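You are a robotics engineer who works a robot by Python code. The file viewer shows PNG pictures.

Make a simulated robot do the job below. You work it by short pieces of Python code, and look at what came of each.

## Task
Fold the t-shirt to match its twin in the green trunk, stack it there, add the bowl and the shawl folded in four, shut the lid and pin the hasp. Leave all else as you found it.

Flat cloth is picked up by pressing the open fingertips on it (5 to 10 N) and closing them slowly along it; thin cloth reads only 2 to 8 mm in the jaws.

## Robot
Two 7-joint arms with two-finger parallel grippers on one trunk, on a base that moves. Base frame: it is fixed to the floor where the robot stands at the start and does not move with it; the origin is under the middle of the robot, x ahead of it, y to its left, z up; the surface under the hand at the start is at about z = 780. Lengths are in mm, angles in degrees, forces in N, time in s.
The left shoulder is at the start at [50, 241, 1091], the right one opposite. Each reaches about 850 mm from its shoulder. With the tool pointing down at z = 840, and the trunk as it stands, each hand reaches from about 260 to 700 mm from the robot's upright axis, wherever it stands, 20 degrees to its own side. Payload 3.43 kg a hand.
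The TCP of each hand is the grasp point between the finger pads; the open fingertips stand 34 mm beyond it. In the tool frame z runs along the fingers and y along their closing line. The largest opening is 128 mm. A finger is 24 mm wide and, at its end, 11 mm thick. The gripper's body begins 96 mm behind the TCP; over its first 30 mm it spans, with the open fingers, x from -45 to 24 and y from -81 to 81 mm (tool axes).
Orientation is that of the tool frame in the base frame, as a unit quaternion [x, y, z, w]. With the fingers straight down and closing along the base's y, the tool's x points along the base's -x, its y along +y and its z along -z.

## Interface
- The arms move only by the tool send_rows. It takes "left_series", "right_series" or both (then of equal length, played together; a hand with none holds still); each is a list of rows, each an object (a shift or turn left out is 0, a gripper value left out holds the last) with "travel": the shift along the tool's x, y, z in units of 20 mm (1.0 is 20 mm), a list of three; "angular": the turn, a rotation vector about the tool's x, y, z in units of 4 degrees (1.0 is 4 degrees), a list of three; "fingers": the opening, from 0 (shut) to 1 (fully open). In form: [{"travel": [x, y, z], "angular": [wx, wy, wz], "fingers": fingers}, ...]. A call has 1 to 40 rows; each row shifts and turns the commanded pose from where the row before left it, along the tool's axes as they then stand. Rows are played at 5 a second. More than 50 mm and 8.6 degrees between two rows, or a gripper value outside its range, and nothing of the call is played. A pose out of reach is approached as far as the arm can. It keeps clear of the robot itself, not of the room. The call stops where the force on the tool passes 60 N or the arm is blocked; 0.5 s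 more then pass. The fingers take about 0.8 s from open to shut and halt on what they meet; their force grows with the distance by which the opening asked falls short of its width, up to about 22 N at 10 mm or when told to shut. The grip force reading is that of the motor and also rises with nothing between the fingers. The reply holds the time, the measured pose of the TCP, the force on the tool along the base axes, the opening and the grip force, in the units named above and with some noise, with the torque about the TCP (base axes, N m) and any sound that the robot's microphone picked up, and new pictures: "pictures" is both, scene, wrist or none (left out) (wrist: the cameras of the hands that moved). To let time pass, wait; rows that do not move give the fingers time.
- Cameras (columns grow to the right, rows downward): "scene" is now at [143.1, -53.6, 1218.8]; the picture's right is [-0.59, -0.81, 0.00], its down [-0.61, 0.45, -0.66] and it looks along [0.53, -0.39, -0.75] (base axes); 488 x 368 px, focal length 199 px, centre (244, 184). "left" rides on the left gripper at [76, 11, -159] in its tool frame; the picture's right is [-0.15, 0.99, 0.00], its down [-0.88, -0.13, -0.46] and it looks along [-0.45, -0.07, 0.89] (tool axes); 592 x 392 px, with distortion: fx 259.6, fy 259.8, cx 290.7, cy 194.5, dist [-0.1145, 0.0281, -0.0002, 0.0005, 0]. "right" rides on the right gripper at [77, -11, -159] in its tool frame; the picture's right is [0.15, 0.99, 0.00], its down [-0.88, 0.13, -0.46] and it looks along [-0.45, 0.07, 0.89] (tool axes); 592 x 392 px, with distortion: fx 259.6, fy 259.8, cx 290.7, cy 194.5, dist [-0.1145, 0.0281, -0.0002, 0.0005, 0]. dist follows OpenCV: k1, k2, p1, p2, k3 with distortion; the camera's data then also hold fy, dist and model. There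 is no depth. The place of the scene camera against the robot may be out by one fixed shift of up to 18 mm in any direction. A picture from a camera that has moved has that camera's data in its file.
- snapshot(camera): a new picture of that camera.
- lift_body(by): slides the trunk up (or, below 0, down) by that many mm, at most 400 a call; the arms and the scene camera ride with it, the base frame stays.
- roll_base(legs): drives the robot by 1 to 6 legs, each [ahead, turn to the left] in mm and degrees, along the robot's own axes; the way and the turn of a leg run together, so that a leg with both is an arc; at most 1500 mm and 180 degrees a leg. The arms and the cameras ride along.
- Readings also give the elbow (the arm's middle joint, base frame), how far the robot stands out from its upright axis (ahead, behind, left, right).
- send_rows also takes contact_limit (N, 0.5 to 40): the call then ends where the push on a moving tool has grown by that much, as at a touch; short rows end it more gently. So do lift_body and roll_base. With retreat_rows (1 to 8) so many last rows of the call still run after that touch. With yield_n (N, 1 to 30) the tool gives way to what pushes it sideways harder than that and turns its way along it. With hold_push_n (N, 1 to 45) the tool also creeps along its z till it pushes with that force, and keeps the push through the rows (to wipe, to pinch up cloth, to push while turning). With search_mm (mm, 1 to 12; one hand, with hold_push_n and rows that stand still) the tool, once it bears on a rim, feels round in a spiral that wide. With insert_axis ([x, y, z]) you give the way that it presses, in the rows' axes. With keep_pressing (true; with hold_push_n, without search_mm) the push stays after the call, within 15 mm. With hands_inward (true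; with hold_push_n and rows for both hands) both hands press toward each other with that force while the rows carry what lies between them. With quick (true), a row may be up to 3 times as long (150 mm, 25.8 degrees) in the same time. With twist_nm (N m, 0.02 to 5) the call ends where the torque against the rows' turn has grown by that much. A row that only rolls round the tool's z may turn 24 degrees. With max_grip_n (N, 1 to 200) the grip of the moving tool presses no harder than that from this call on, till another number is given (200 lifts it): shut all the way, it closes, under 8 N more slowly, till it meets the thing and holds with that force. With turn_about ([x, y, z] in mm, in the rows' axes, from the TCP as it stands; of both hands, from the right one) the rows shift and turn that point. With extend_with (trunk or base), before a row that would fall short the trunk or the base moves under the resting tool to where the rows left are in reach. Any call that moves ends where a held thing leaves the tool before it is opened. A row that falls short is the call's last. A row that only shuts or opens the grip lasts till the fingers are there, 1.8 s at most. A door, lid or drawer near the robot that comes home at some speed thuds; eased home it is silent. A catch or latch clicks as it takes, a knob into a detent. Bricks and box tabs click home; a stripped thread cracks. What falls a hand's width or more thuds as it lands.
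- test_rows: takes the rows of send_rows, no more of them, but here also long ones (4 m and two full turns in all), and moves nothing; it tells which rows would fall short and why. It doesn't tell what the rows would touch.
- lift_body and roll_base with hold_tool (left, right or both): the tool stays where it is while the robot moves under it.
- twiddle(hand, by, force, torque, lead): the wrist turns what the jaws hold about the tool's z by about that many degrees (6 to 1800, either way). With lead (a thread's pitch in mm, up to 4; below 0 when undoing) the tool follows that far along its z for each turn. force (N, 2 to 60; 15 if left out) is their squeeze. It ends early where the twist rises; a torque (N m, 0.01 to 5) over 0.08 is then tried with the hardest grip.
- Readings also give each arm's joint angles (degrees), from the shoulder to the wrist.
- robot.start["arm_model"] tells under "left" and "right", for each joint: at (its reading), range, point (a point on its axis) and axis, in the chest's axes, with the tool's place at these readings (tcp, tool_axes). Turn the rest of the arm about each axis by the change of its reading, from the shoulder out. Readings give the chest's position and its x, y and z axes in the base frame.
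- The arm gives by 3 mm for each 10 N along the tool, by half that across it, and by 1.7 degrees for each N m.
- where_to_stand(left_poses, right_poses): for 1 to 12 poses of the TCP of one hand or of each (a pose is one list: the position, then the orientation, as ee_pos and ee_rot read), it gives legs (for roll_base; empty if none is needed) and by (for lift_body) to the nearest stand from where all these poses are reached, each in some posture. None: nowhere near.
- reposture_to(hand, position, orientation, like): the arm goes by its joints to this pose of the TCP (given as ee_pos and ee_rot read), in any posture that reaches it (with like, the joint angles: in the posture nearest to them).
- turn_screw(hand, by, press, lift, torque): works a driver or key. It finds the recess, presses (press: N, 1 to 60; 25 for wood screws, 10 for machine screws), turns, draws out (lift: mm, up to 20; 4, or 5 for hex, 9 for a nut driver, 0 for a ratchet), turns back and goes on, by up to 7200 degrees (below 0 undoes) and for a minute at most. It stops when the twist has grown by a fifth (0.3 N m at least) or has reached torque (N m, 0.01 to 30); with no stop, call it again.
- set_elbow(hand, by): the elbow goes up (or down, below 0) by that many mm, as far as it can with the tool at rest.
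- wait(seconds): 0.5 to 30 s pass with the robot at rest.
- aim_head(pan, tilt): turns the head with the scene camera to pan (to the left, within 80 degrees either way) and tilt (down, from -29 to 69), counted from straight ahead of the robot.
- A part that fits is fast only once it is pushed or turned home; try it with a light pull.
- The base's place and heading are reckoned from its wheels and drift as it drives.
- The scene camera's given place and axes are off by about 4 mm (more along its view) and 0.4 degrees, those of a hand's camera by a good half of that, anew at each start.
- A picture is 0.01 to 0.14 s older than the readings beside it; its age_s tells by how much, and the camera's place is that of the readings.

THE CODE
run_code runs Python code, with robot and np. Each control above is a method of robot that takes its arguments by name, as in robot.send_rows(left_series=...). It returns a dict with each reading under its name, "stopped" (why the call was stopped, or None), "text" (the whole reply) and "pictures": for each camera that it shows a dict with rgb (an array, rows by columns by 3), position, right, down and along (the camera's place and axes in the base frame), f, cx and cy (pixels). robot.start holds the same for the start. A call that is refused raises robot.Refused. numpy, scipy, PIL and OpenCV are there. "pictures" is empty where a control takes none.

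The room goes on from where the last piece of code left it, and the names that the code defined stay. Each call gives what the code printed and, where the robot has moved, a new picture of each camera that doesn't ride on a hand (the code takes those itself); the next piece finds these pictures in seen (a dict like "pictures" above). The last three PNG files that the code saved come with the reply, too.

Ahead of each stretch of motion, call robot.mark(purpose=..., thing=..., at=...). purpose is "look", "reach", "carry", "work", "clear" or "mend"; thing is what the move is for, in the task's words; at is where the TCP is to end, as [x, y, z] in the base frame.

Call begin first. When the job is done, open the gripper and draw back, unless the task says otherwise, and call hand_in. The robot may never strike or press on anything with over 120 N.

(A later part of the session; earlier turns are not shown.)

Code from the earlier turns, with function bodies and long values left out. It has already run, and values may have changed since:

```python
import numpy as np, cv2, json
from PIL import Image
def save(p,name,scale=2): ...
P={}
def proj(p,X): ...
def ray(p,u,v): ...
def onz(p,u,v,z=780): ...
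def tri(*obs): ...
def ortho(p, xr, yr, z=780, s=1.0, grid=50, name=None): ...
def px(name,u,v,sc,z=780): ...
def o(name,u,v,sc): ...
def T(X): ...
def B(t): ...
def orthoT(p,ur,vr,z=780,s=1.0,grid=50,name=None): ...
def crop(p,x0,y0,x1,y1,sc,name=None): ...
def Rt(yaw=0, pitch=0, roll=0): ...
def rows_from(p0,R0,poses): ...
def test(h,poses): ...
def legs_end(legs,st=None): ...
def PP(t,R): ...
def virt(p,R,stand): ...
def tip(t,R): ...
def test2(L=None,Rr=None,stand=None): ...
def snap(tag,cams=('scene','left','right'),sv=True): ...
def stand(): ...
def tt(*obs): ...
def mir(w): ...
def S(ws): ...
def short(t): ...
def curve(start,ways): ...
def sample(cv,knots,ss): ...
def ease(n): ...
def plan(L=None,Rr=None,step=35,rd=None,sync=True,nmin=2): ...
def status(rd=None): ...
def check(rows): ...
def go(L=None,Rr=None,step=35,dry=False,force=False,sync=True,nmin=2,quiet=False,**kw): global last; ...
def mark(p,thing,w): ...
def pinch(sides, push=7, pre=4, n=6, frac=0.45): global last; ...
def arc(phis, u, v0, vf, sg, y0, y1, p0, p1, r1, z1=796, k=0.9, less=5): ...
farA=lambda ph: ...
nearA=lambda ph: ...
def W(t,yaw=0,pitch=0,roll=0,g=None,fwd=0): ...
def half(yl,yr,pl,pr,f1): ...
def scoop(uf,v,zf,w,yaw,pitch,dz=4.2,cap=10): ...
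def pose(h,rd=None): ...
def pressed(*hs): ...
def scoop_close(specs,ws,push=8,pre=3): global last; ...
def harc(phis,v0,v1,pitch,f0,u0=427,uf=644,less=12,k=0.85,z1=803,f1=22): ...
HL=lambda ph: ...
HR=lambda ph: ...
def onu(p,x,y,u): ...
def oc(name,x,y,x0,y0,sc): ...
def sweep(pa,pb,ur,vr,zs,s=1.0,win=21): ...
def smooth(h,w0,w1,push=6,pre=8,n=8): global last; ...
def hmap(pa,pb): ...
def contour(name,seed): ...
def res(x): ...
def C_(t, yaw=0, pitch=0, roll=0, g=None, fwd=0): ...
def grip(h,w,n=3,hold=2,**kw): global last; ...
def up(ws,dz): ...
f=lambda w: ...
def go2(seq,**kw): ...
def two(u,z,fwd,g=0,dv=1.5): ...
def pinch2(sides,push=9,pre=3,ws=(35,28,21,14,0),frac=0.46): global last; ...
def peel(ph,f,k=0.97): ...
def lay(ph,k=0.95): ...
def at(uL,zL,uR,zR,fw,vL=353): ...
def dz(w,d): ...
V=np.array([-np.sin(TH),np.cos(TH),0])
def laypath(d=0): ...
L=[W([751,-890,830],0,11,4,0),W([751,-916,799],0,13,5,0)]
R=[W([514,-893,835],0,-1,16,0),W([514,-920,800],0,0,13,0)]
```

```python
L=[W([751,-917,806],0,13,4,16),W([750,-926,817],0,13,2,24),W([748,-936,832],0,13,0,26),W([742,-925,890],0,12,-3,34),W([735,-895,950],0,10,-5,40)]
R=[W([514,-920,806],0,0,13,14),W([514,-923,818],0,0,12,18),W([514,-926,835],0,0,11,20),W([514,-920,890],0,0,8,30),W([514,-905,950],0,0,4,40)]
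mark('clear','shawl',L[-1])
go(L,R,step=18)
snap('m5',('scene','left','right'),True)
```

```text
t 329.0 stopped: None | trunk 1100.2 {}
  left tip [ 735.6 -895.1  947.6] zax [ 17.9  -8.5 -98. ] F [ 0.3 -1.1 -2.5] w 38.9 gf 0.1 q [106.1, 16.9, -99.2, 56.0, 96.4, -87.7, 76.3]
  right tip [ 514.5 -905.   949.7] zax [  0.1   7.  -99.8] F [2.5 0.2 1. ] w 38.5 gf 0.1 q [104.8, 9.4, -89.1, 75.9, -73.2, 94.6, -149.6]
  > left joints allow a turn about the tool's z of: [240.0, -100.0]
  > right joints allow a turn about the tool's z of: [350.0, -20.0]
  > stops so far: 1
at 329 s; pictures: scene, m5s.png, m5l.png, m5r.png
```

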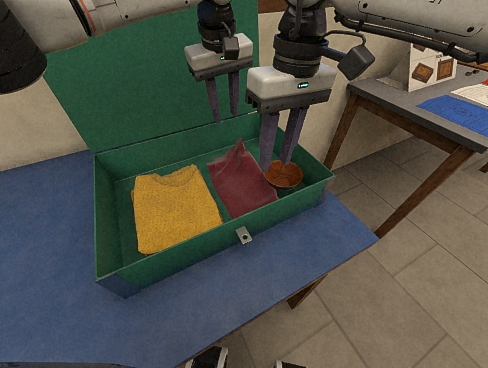

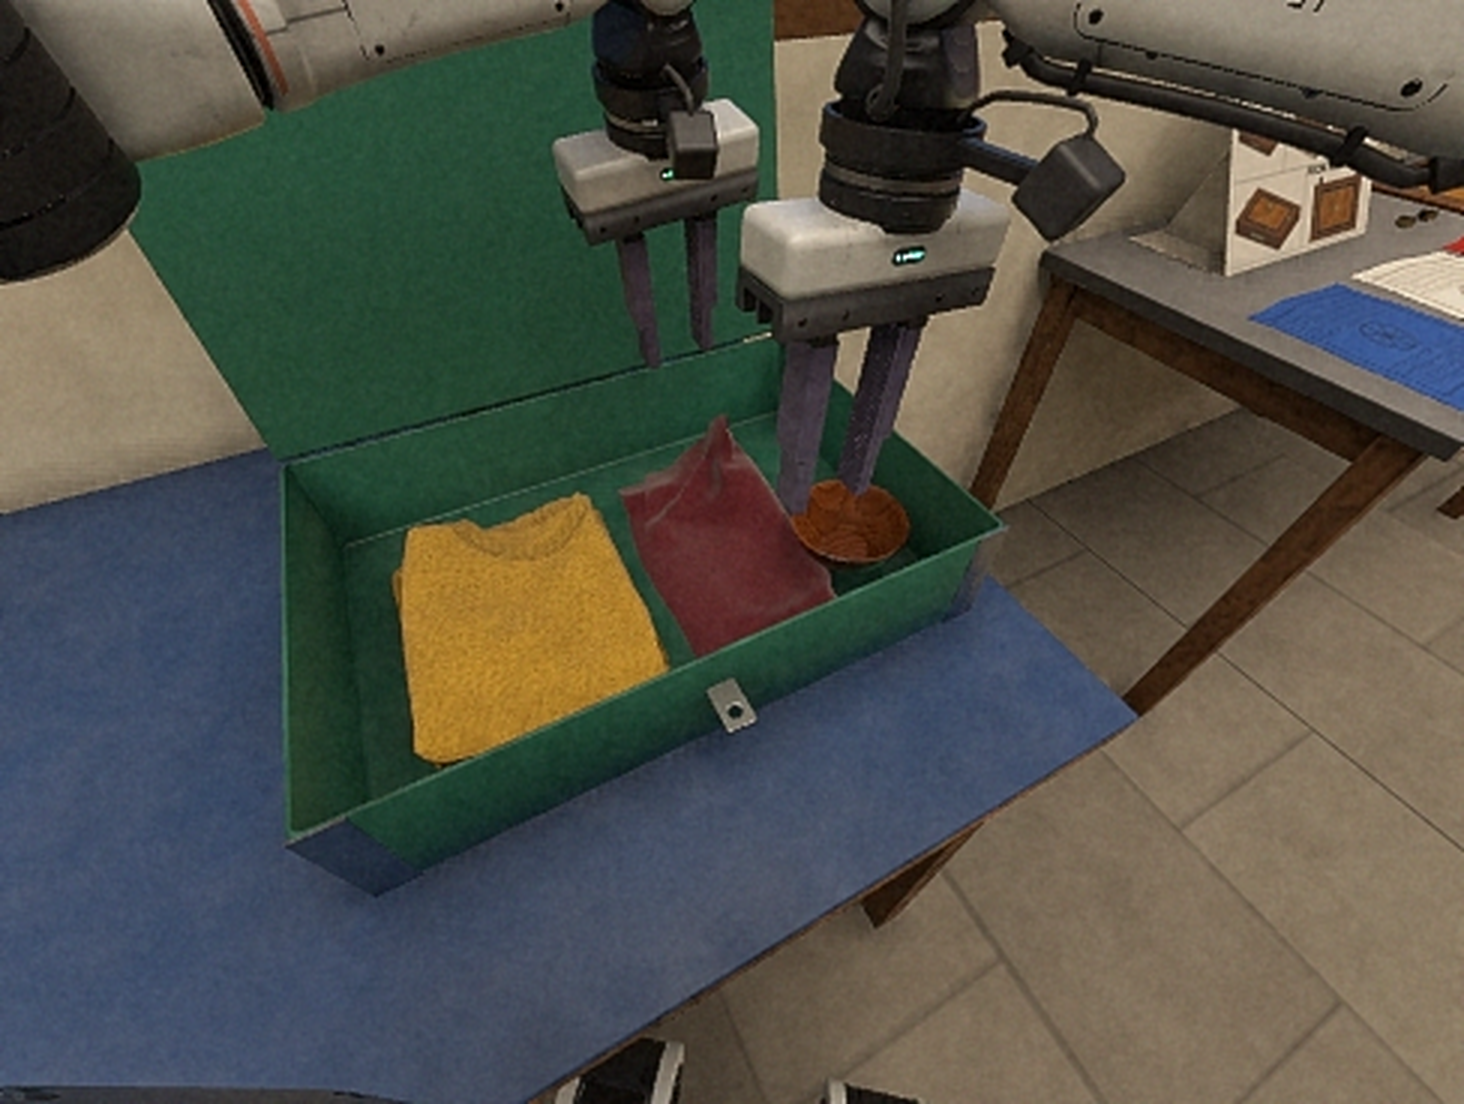

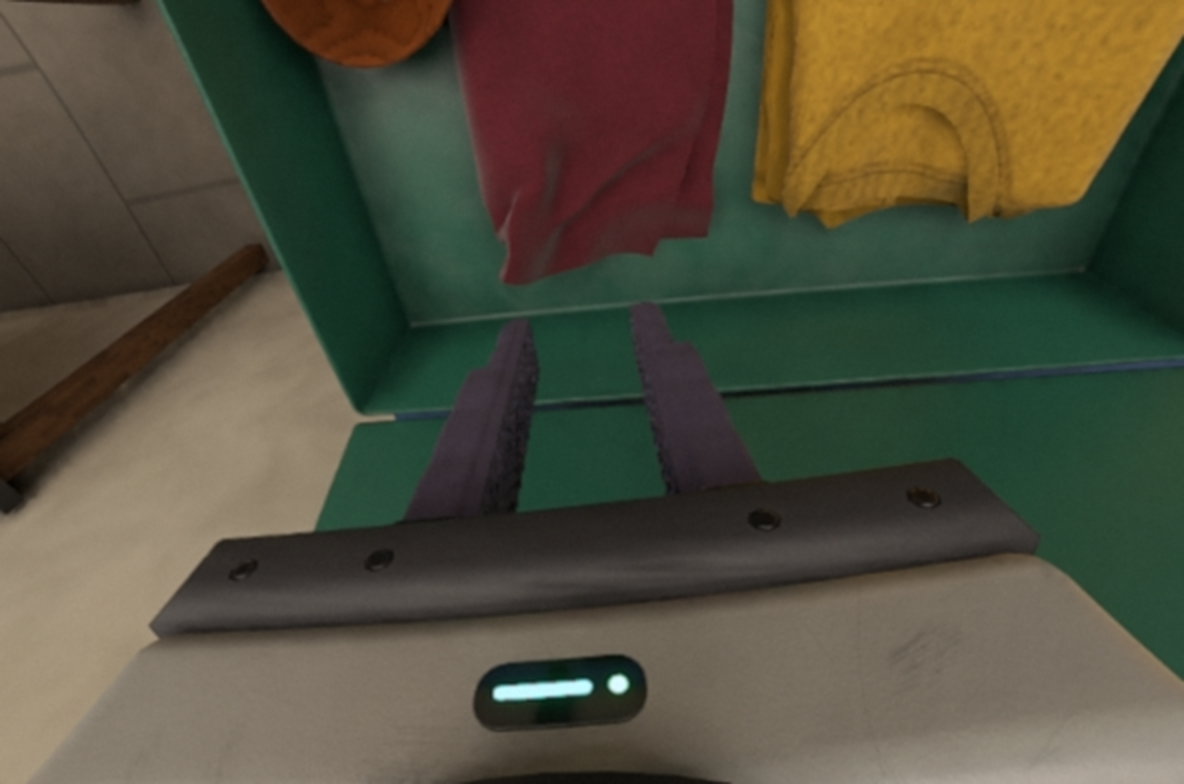

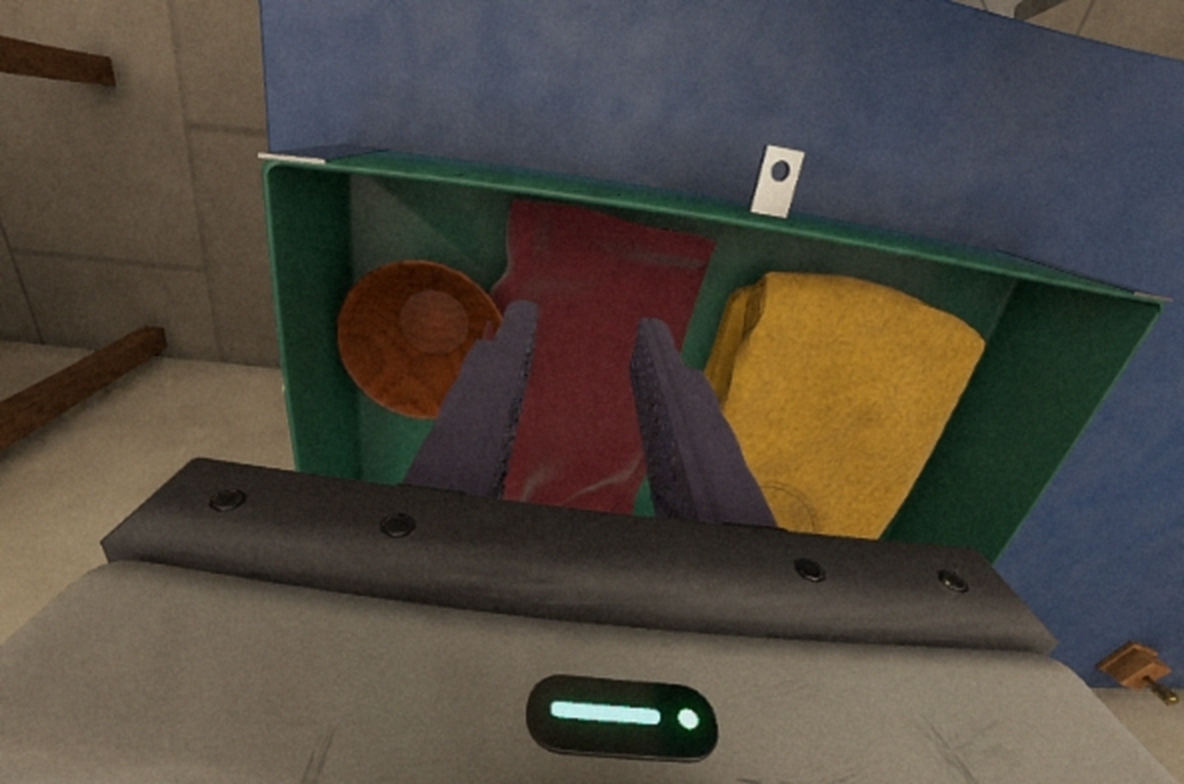

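```python
a=orthoT(P['m5l'],(470,820),(-1060,-740),793,2.6)
b=orthoT(P['m5r'],(470,820),(-1060,-740),793,2.6)
Image.fromarray(np.hstack([a,b])).save('m5o.png')
crop(P['m5s'],195,125,305,225,9,'m5sc.png')
crop(P['m5l'],210,40,380,160,6,'m5lc.png')
print('peak',tt(o('m5s',722,416,3),o('m5l',507,282,2)))
print('far-left corner',tt(o('m5s',620,492,3),o('m5l',708,235,2)))
```

```text
peak (array([ 747.7, -944.9,  857. ]), array([0.4, 0.4]))
far-left corner (array([ 759.5, -824.6,  790.4]), array([1.3, 1.3]))
at 329 s; pictures: m5o.png, m5sc.png, m5lc.png
```

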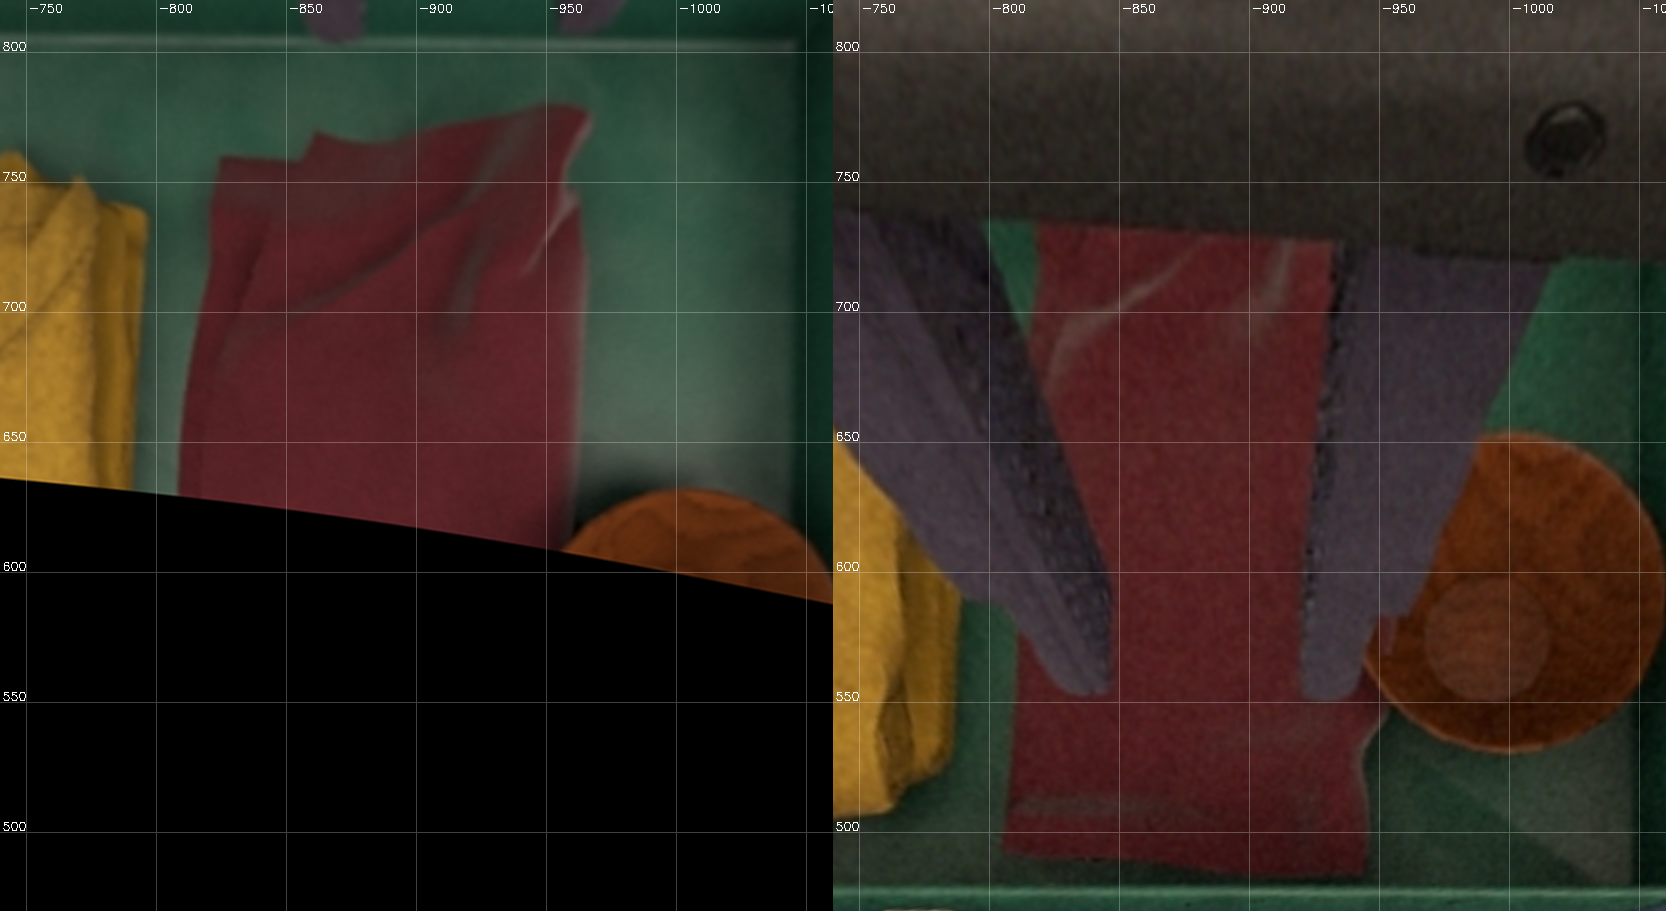

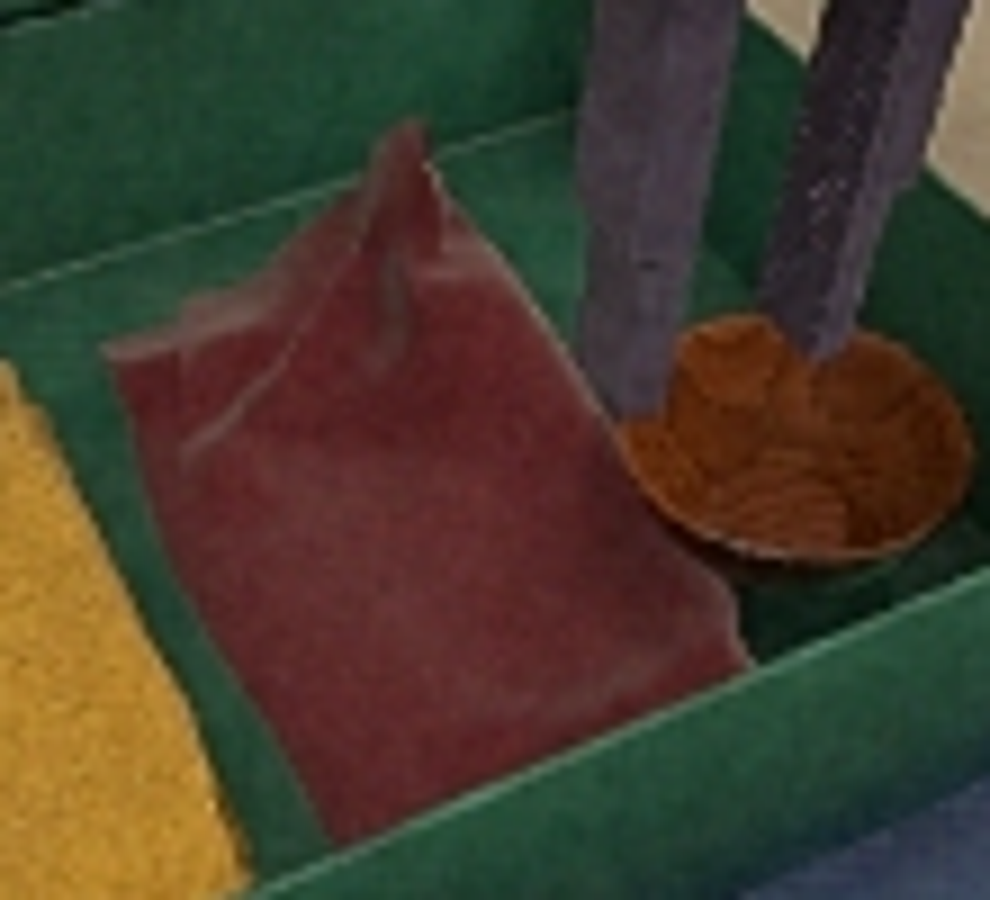

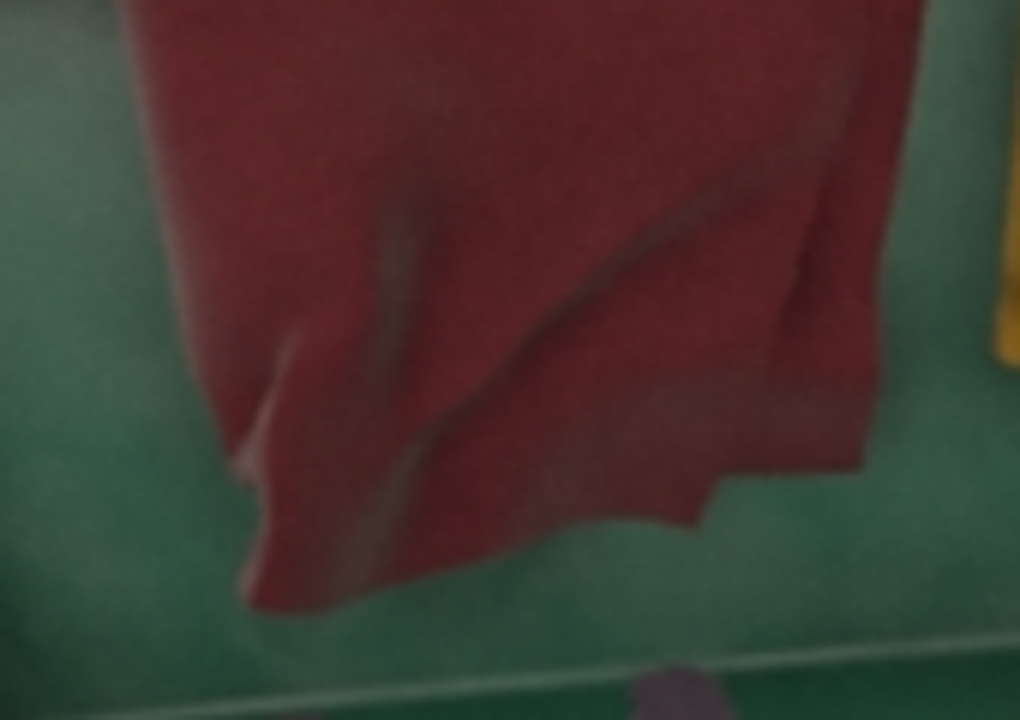

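```python
L=[W([742,-903,885],0,12,-9,0),W([745,-919,846],0,13,-11,0),W([747,-940,818],0,13,-12,0),W([747,-954,799],0,13,-12,0)]
mark('work','shawl',L[-1])
go(L,None,step=15)
snap('m6',('scene','left','right'),True)
```

```text
t 332.2 stopped: None | trunk 1100.4 {}
  left tip [ 745.9 -954.5  799.8] zax [ 22.3 -20.2 -95.4] F [ 0.2 -1.3  1. ] w 0.0 gf 17.5 q [90.4, 12.1, -101.3, 50.9, 87.0, -67.2, 79.5]
  right tip [ 514.3 -905.   949.5] zax [  0.1   7.  -99.8] F [1.5 0.5 1. ] w 38.5 gf 0.0 q [104.8, 9.4, -89.1, 76.0, -73.2, 94.6, -149.6]
  > left joints allow a turn about the tool's z of: [250.0, -90.0]
  > stops so far: 1
at 332 s; pictures: scene, m6s.png, m6l.png, m6r.png
```

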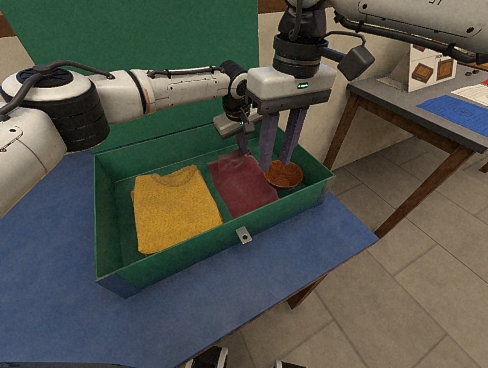

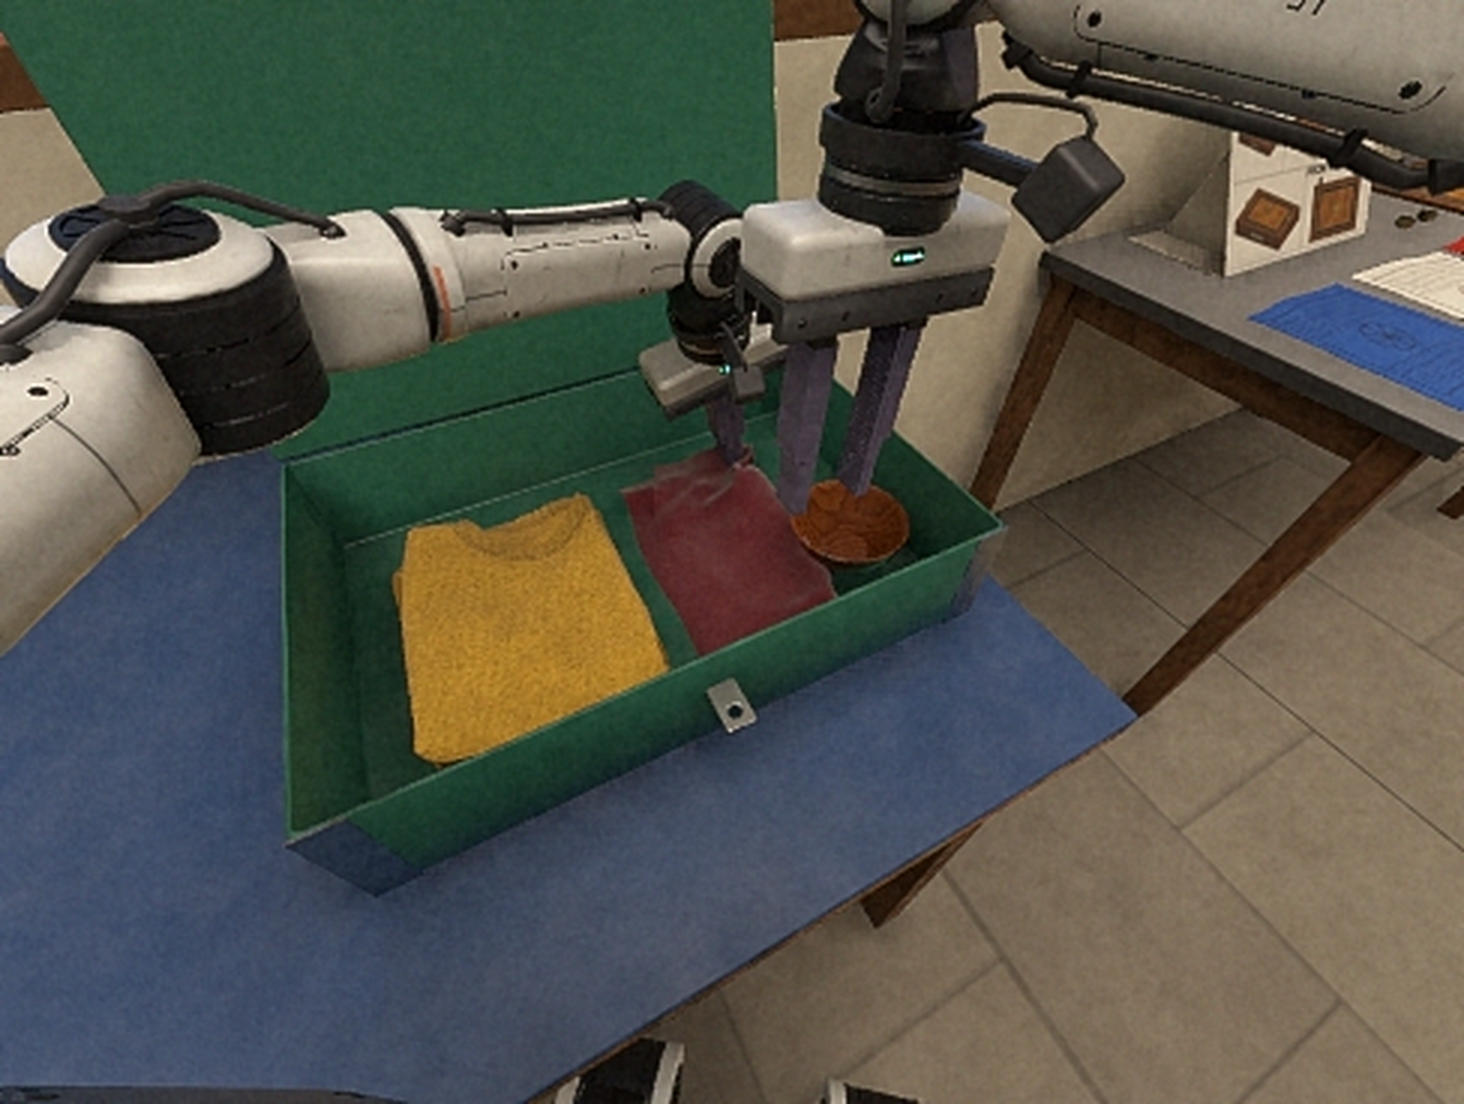

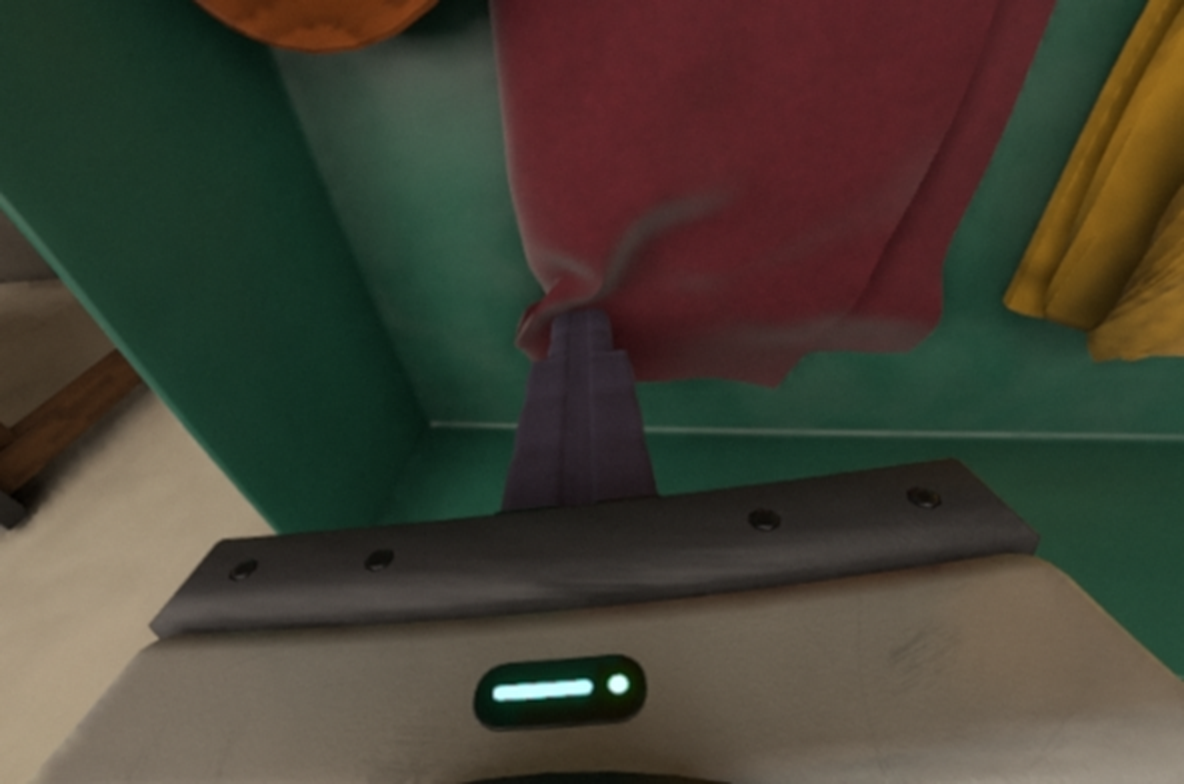

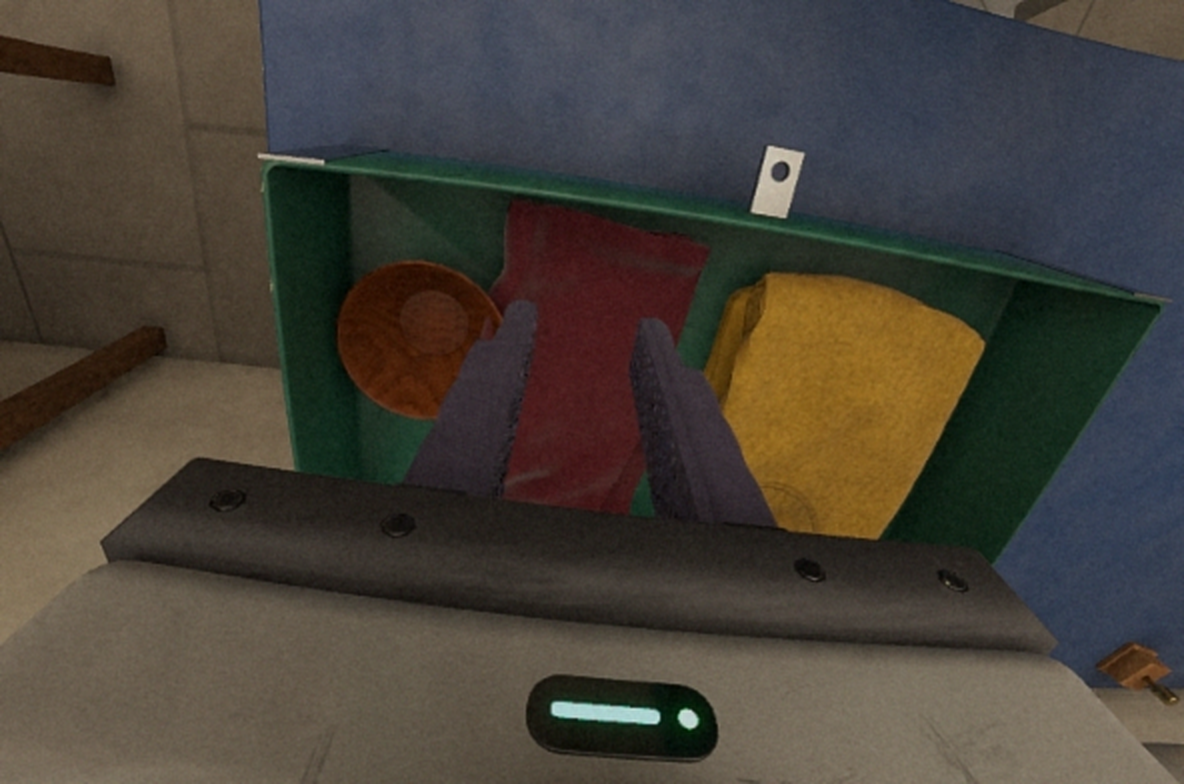

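```python
a=orthoT(P['m6l'],(620,820),(-1040,-760),793,3)
# stroke along the floor: rows in the tool frame, at constant height, pressing lightly
p0,R0=pose('left')
seq=[W([746.5,-954+k,797.5],0,13,-12+k*0.1,0) for k in (4,12,20,28)]
mark('work','shawl',seq[-1])
go(seq,None,step=6)
snap('m7',('scene','left'),True)
b=orthoT(P['m7l'],(620,820),(-1040,-760),793,3)
Image.fromarray(np.hstack([a,b])).save('m7o.png')
```

```text
t 334.1 stopped: None | trunk 1100.3 {}
  left tip [ 746.7 -925.9  797.1] zax [ 21.8 -16.1 -96.3] F [-0.1 -0.8  0. ] w 0.0 gf 17.5 q [91.0, 16.1, -101.9, 56.7, 86.3, -69.2, 81.4]
  right tip [ 514.3 -905.1  949.5] zax [  0.1   7.  -99.8] F [1.4 0.5 0.8] w 38.5 gf 0.0 q [104.8, 9.4, -89.1, 75.9, -73.2, 94.6, -149.6]
  > left joints allow a turn about the tool's z of: [250.0, -90.0]
  > stops so far: 1
at 334 s; pictures: scene, m7s.png, m7l.png, m7o.png
```

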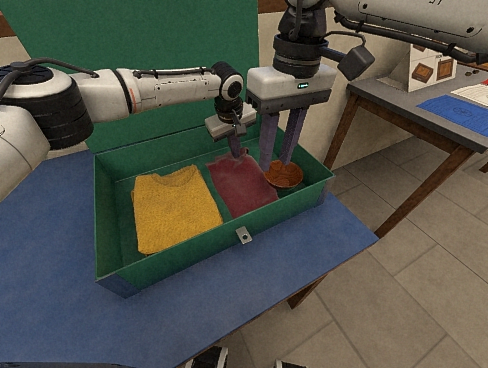

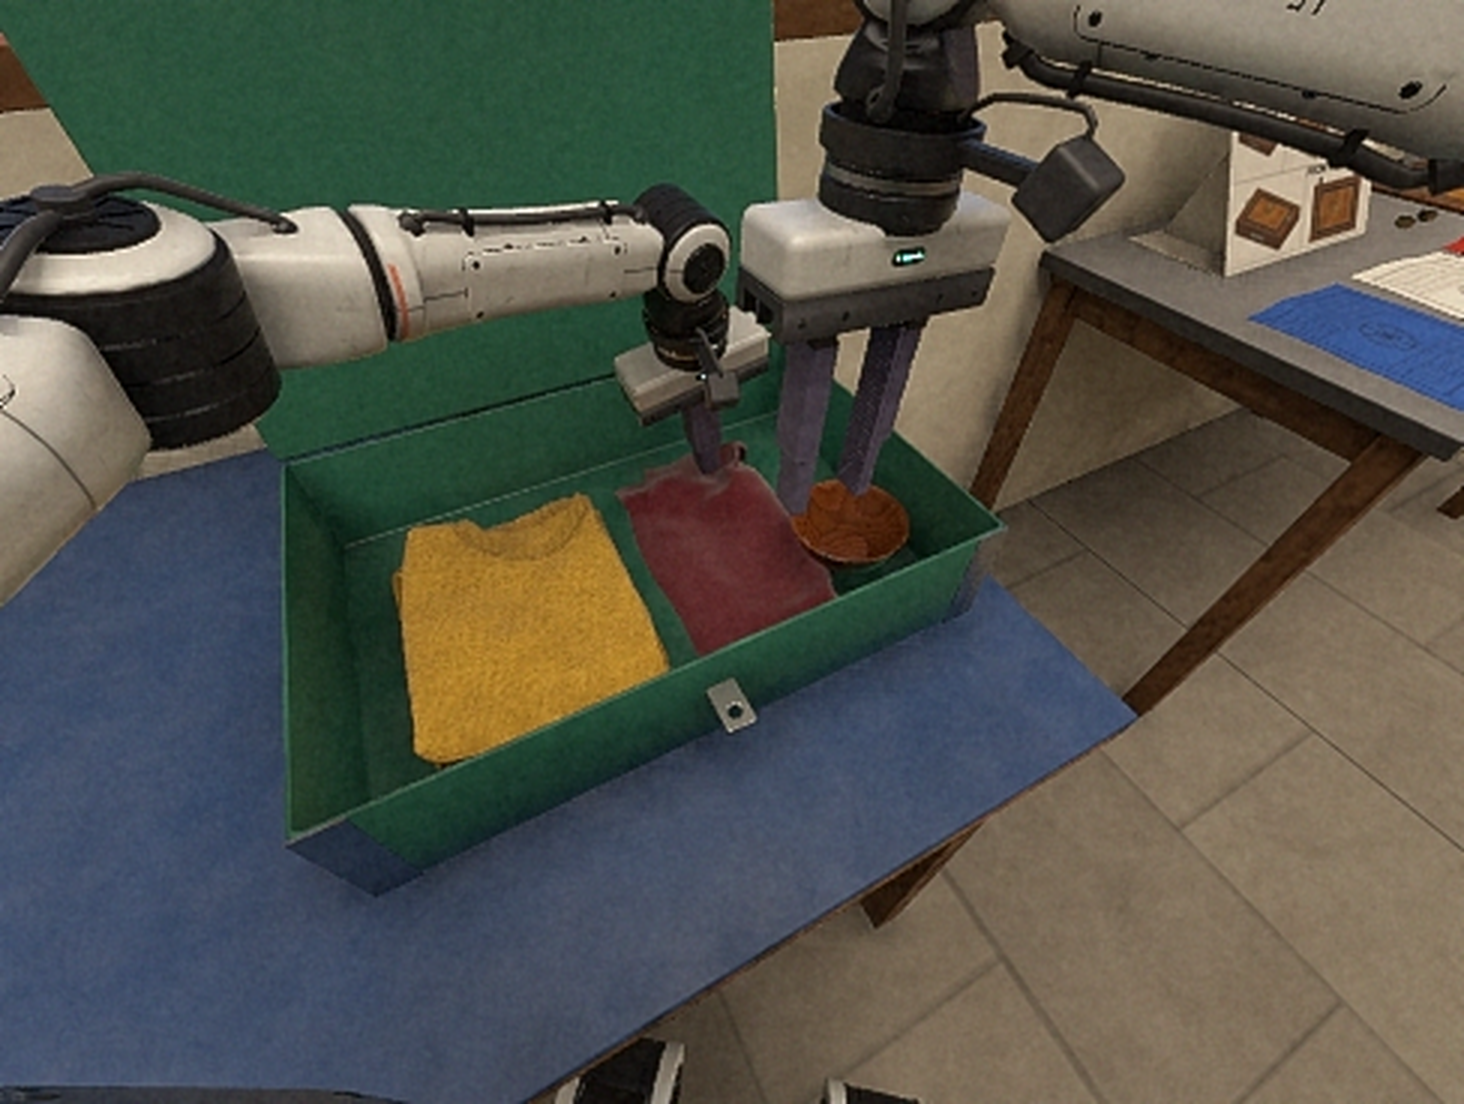

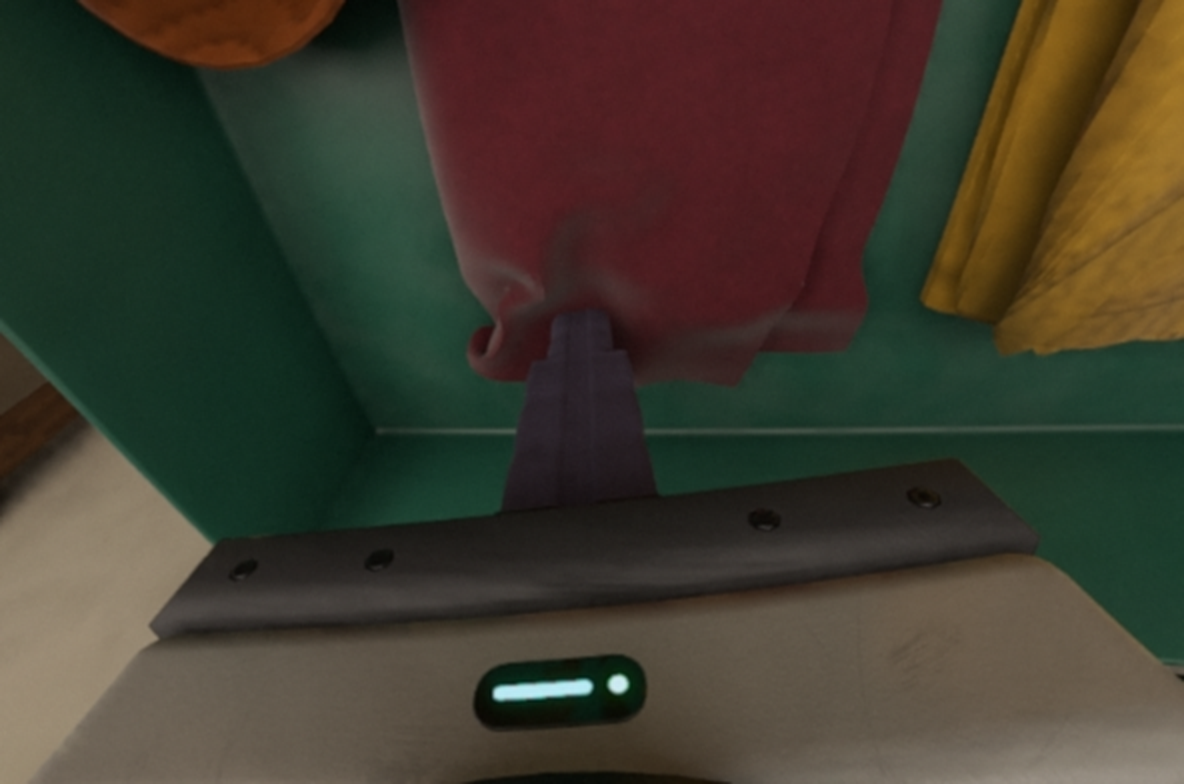

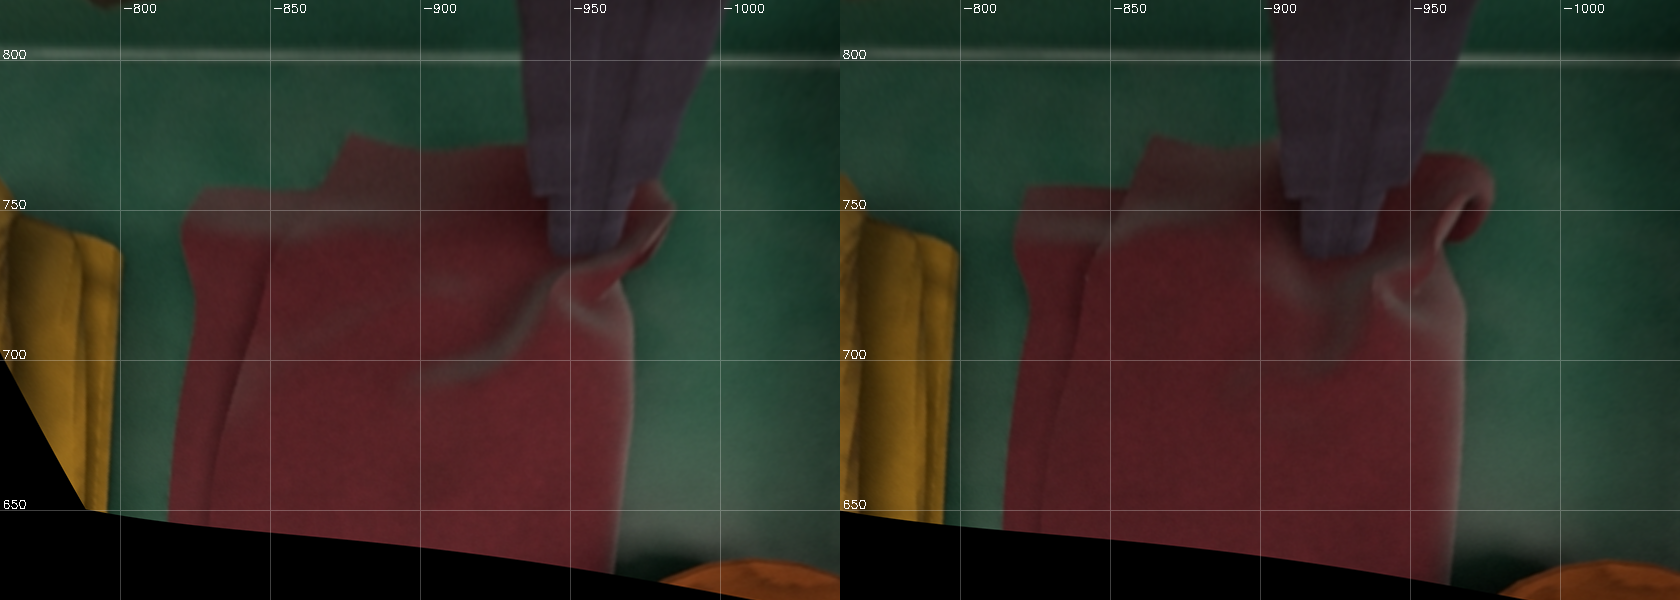

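```python
p0,R0=pose('left')
d=R0.inv().apply(V)
rows=[{'travel':[0,0,0],'fingers':0}]*3+[{'travel':list(d*3.7/20),'fingers':0} for _ in range(7)]+[{'travel':[0,0,0],'fingers':0}]
mark('work','shawl',W([746,-900,795],0,13,-9,0))
last=robot.send_rows(left_series=rows,hold_push_n=3); status()
snap('m8',('left',),True)
b=orthoT(P['m8l'],(620,820),(-1040,-760),793,3,name='m8o.png')
```

```text
t 336.7 stopped: None | trunk 1100.4 {}
  left tip [ 747.9 -903.1  795.4] zax [ 22.  -16.8 -96.1] F [-0.2 -3.4  5.5] w 0.0 gf 17.1 q [91.3, 21.5, -101.9, 64.0, 84.7, -68.6, 83.6]
  right tip [ 514.  -905.1  949.6] zax [  0.1   7.  -99.8] F [1.5 0.6 0.9] w 38.5 gf 0.0 q [104.8, 9.4, -89.1, 76.0, -73.2, 94.6, -149.6]
  > left joints allow a turn about the tool's z of: [250.0, -90.0]
  > stops so far: 1
at 337 s; pictures: scene, m8l.png, m8o.png
```

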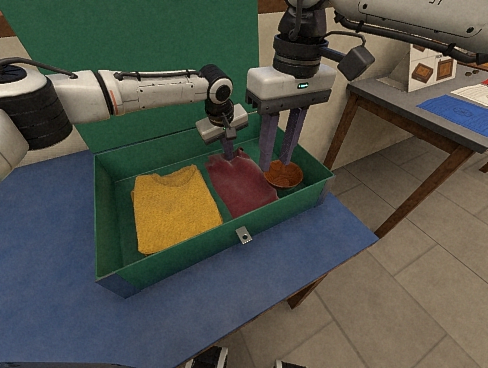

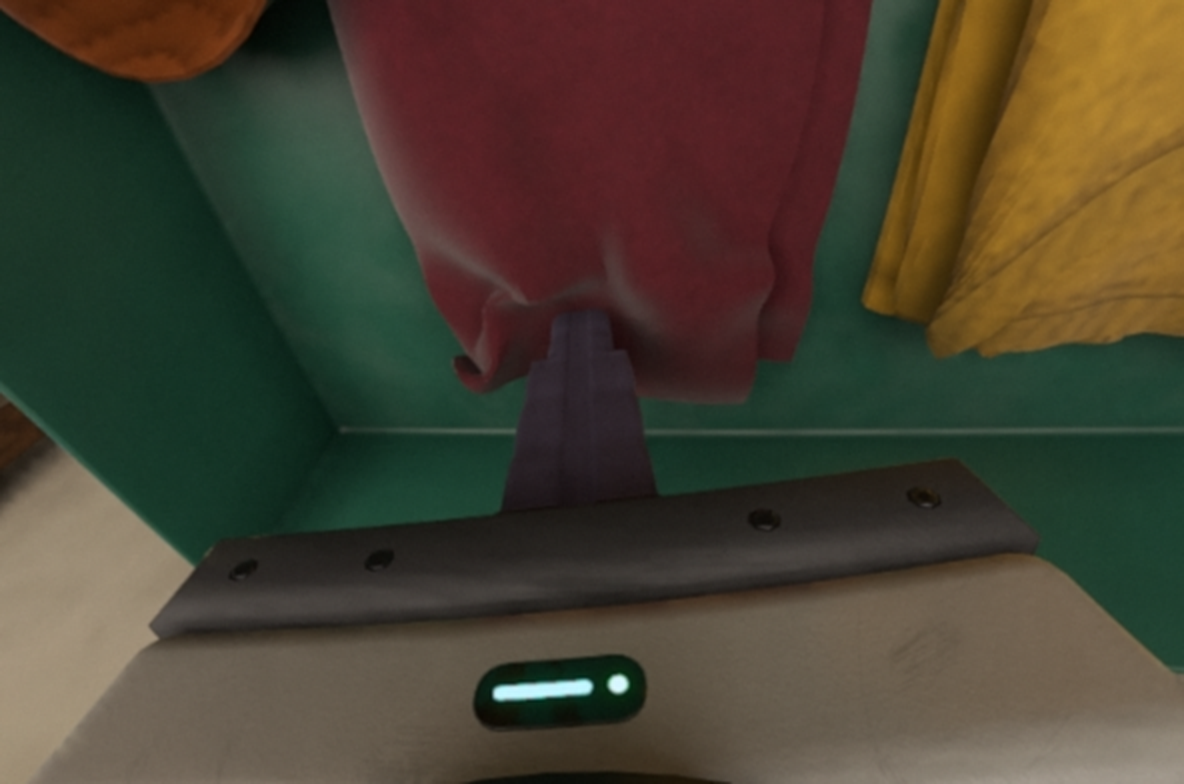

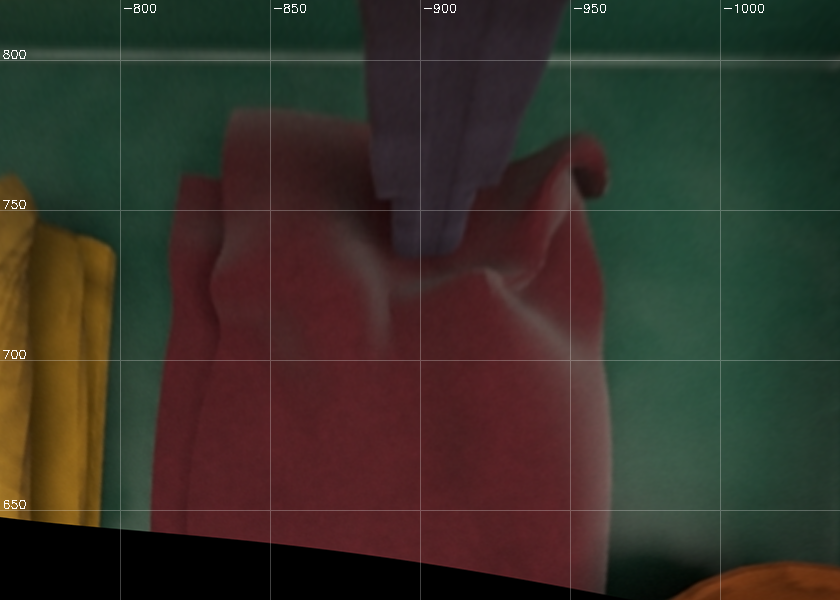

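```python
pressed('left')
L=[W([746,-902,815],0,13,-9,0),W([735,-885,880],0,12,-9,20),W([722,-860,935],0,12,-9,40)]
mark('clear','shawl',L[-1])
go(L,None,step=25)
snap('m9',('scene','left','right'),True)
crop(P['m9s'],195,125,305,225,9,'m9sc.png')
a=orthoT(P['m9l'],(470,820),(-1060,-740),795,2.6)
b=orthoT(P['m9r'],(470,820),(-1060,-740),795,2.6)
Image.fromarray(np.hstack([a,b])).save('m9o.png')
save(P['m9l'],'m9l.png',2)
```

```text
t 339.2 stopped: None | trunk 1100.3 {}
  left tip [ 721.9 -859.1  933.7] zax [ 20.7 -14.3 -96.8] F [-0.1 -0.5 -1.1] w 41.1 gf 0.1 q [105.0, 29.2, -96.6, 76.7, 91.5, -84.4, 85.7]
  right tip [ 514.3 -905.1  949.6] zax [  0.1   7.  -99.8] F [1.  0.1 0.2] w 38.5 gf 0.0 q [104.8, 9.4, -89.1, 75.9, -73.2, 94.6, -149.6]
  > left joints allow a turn about the tool's z of: [250.0, -80.0]
  > stops so far: 1
at 339 s; pictures: scene, m9sc.png, m9o.png, m9l.png
```

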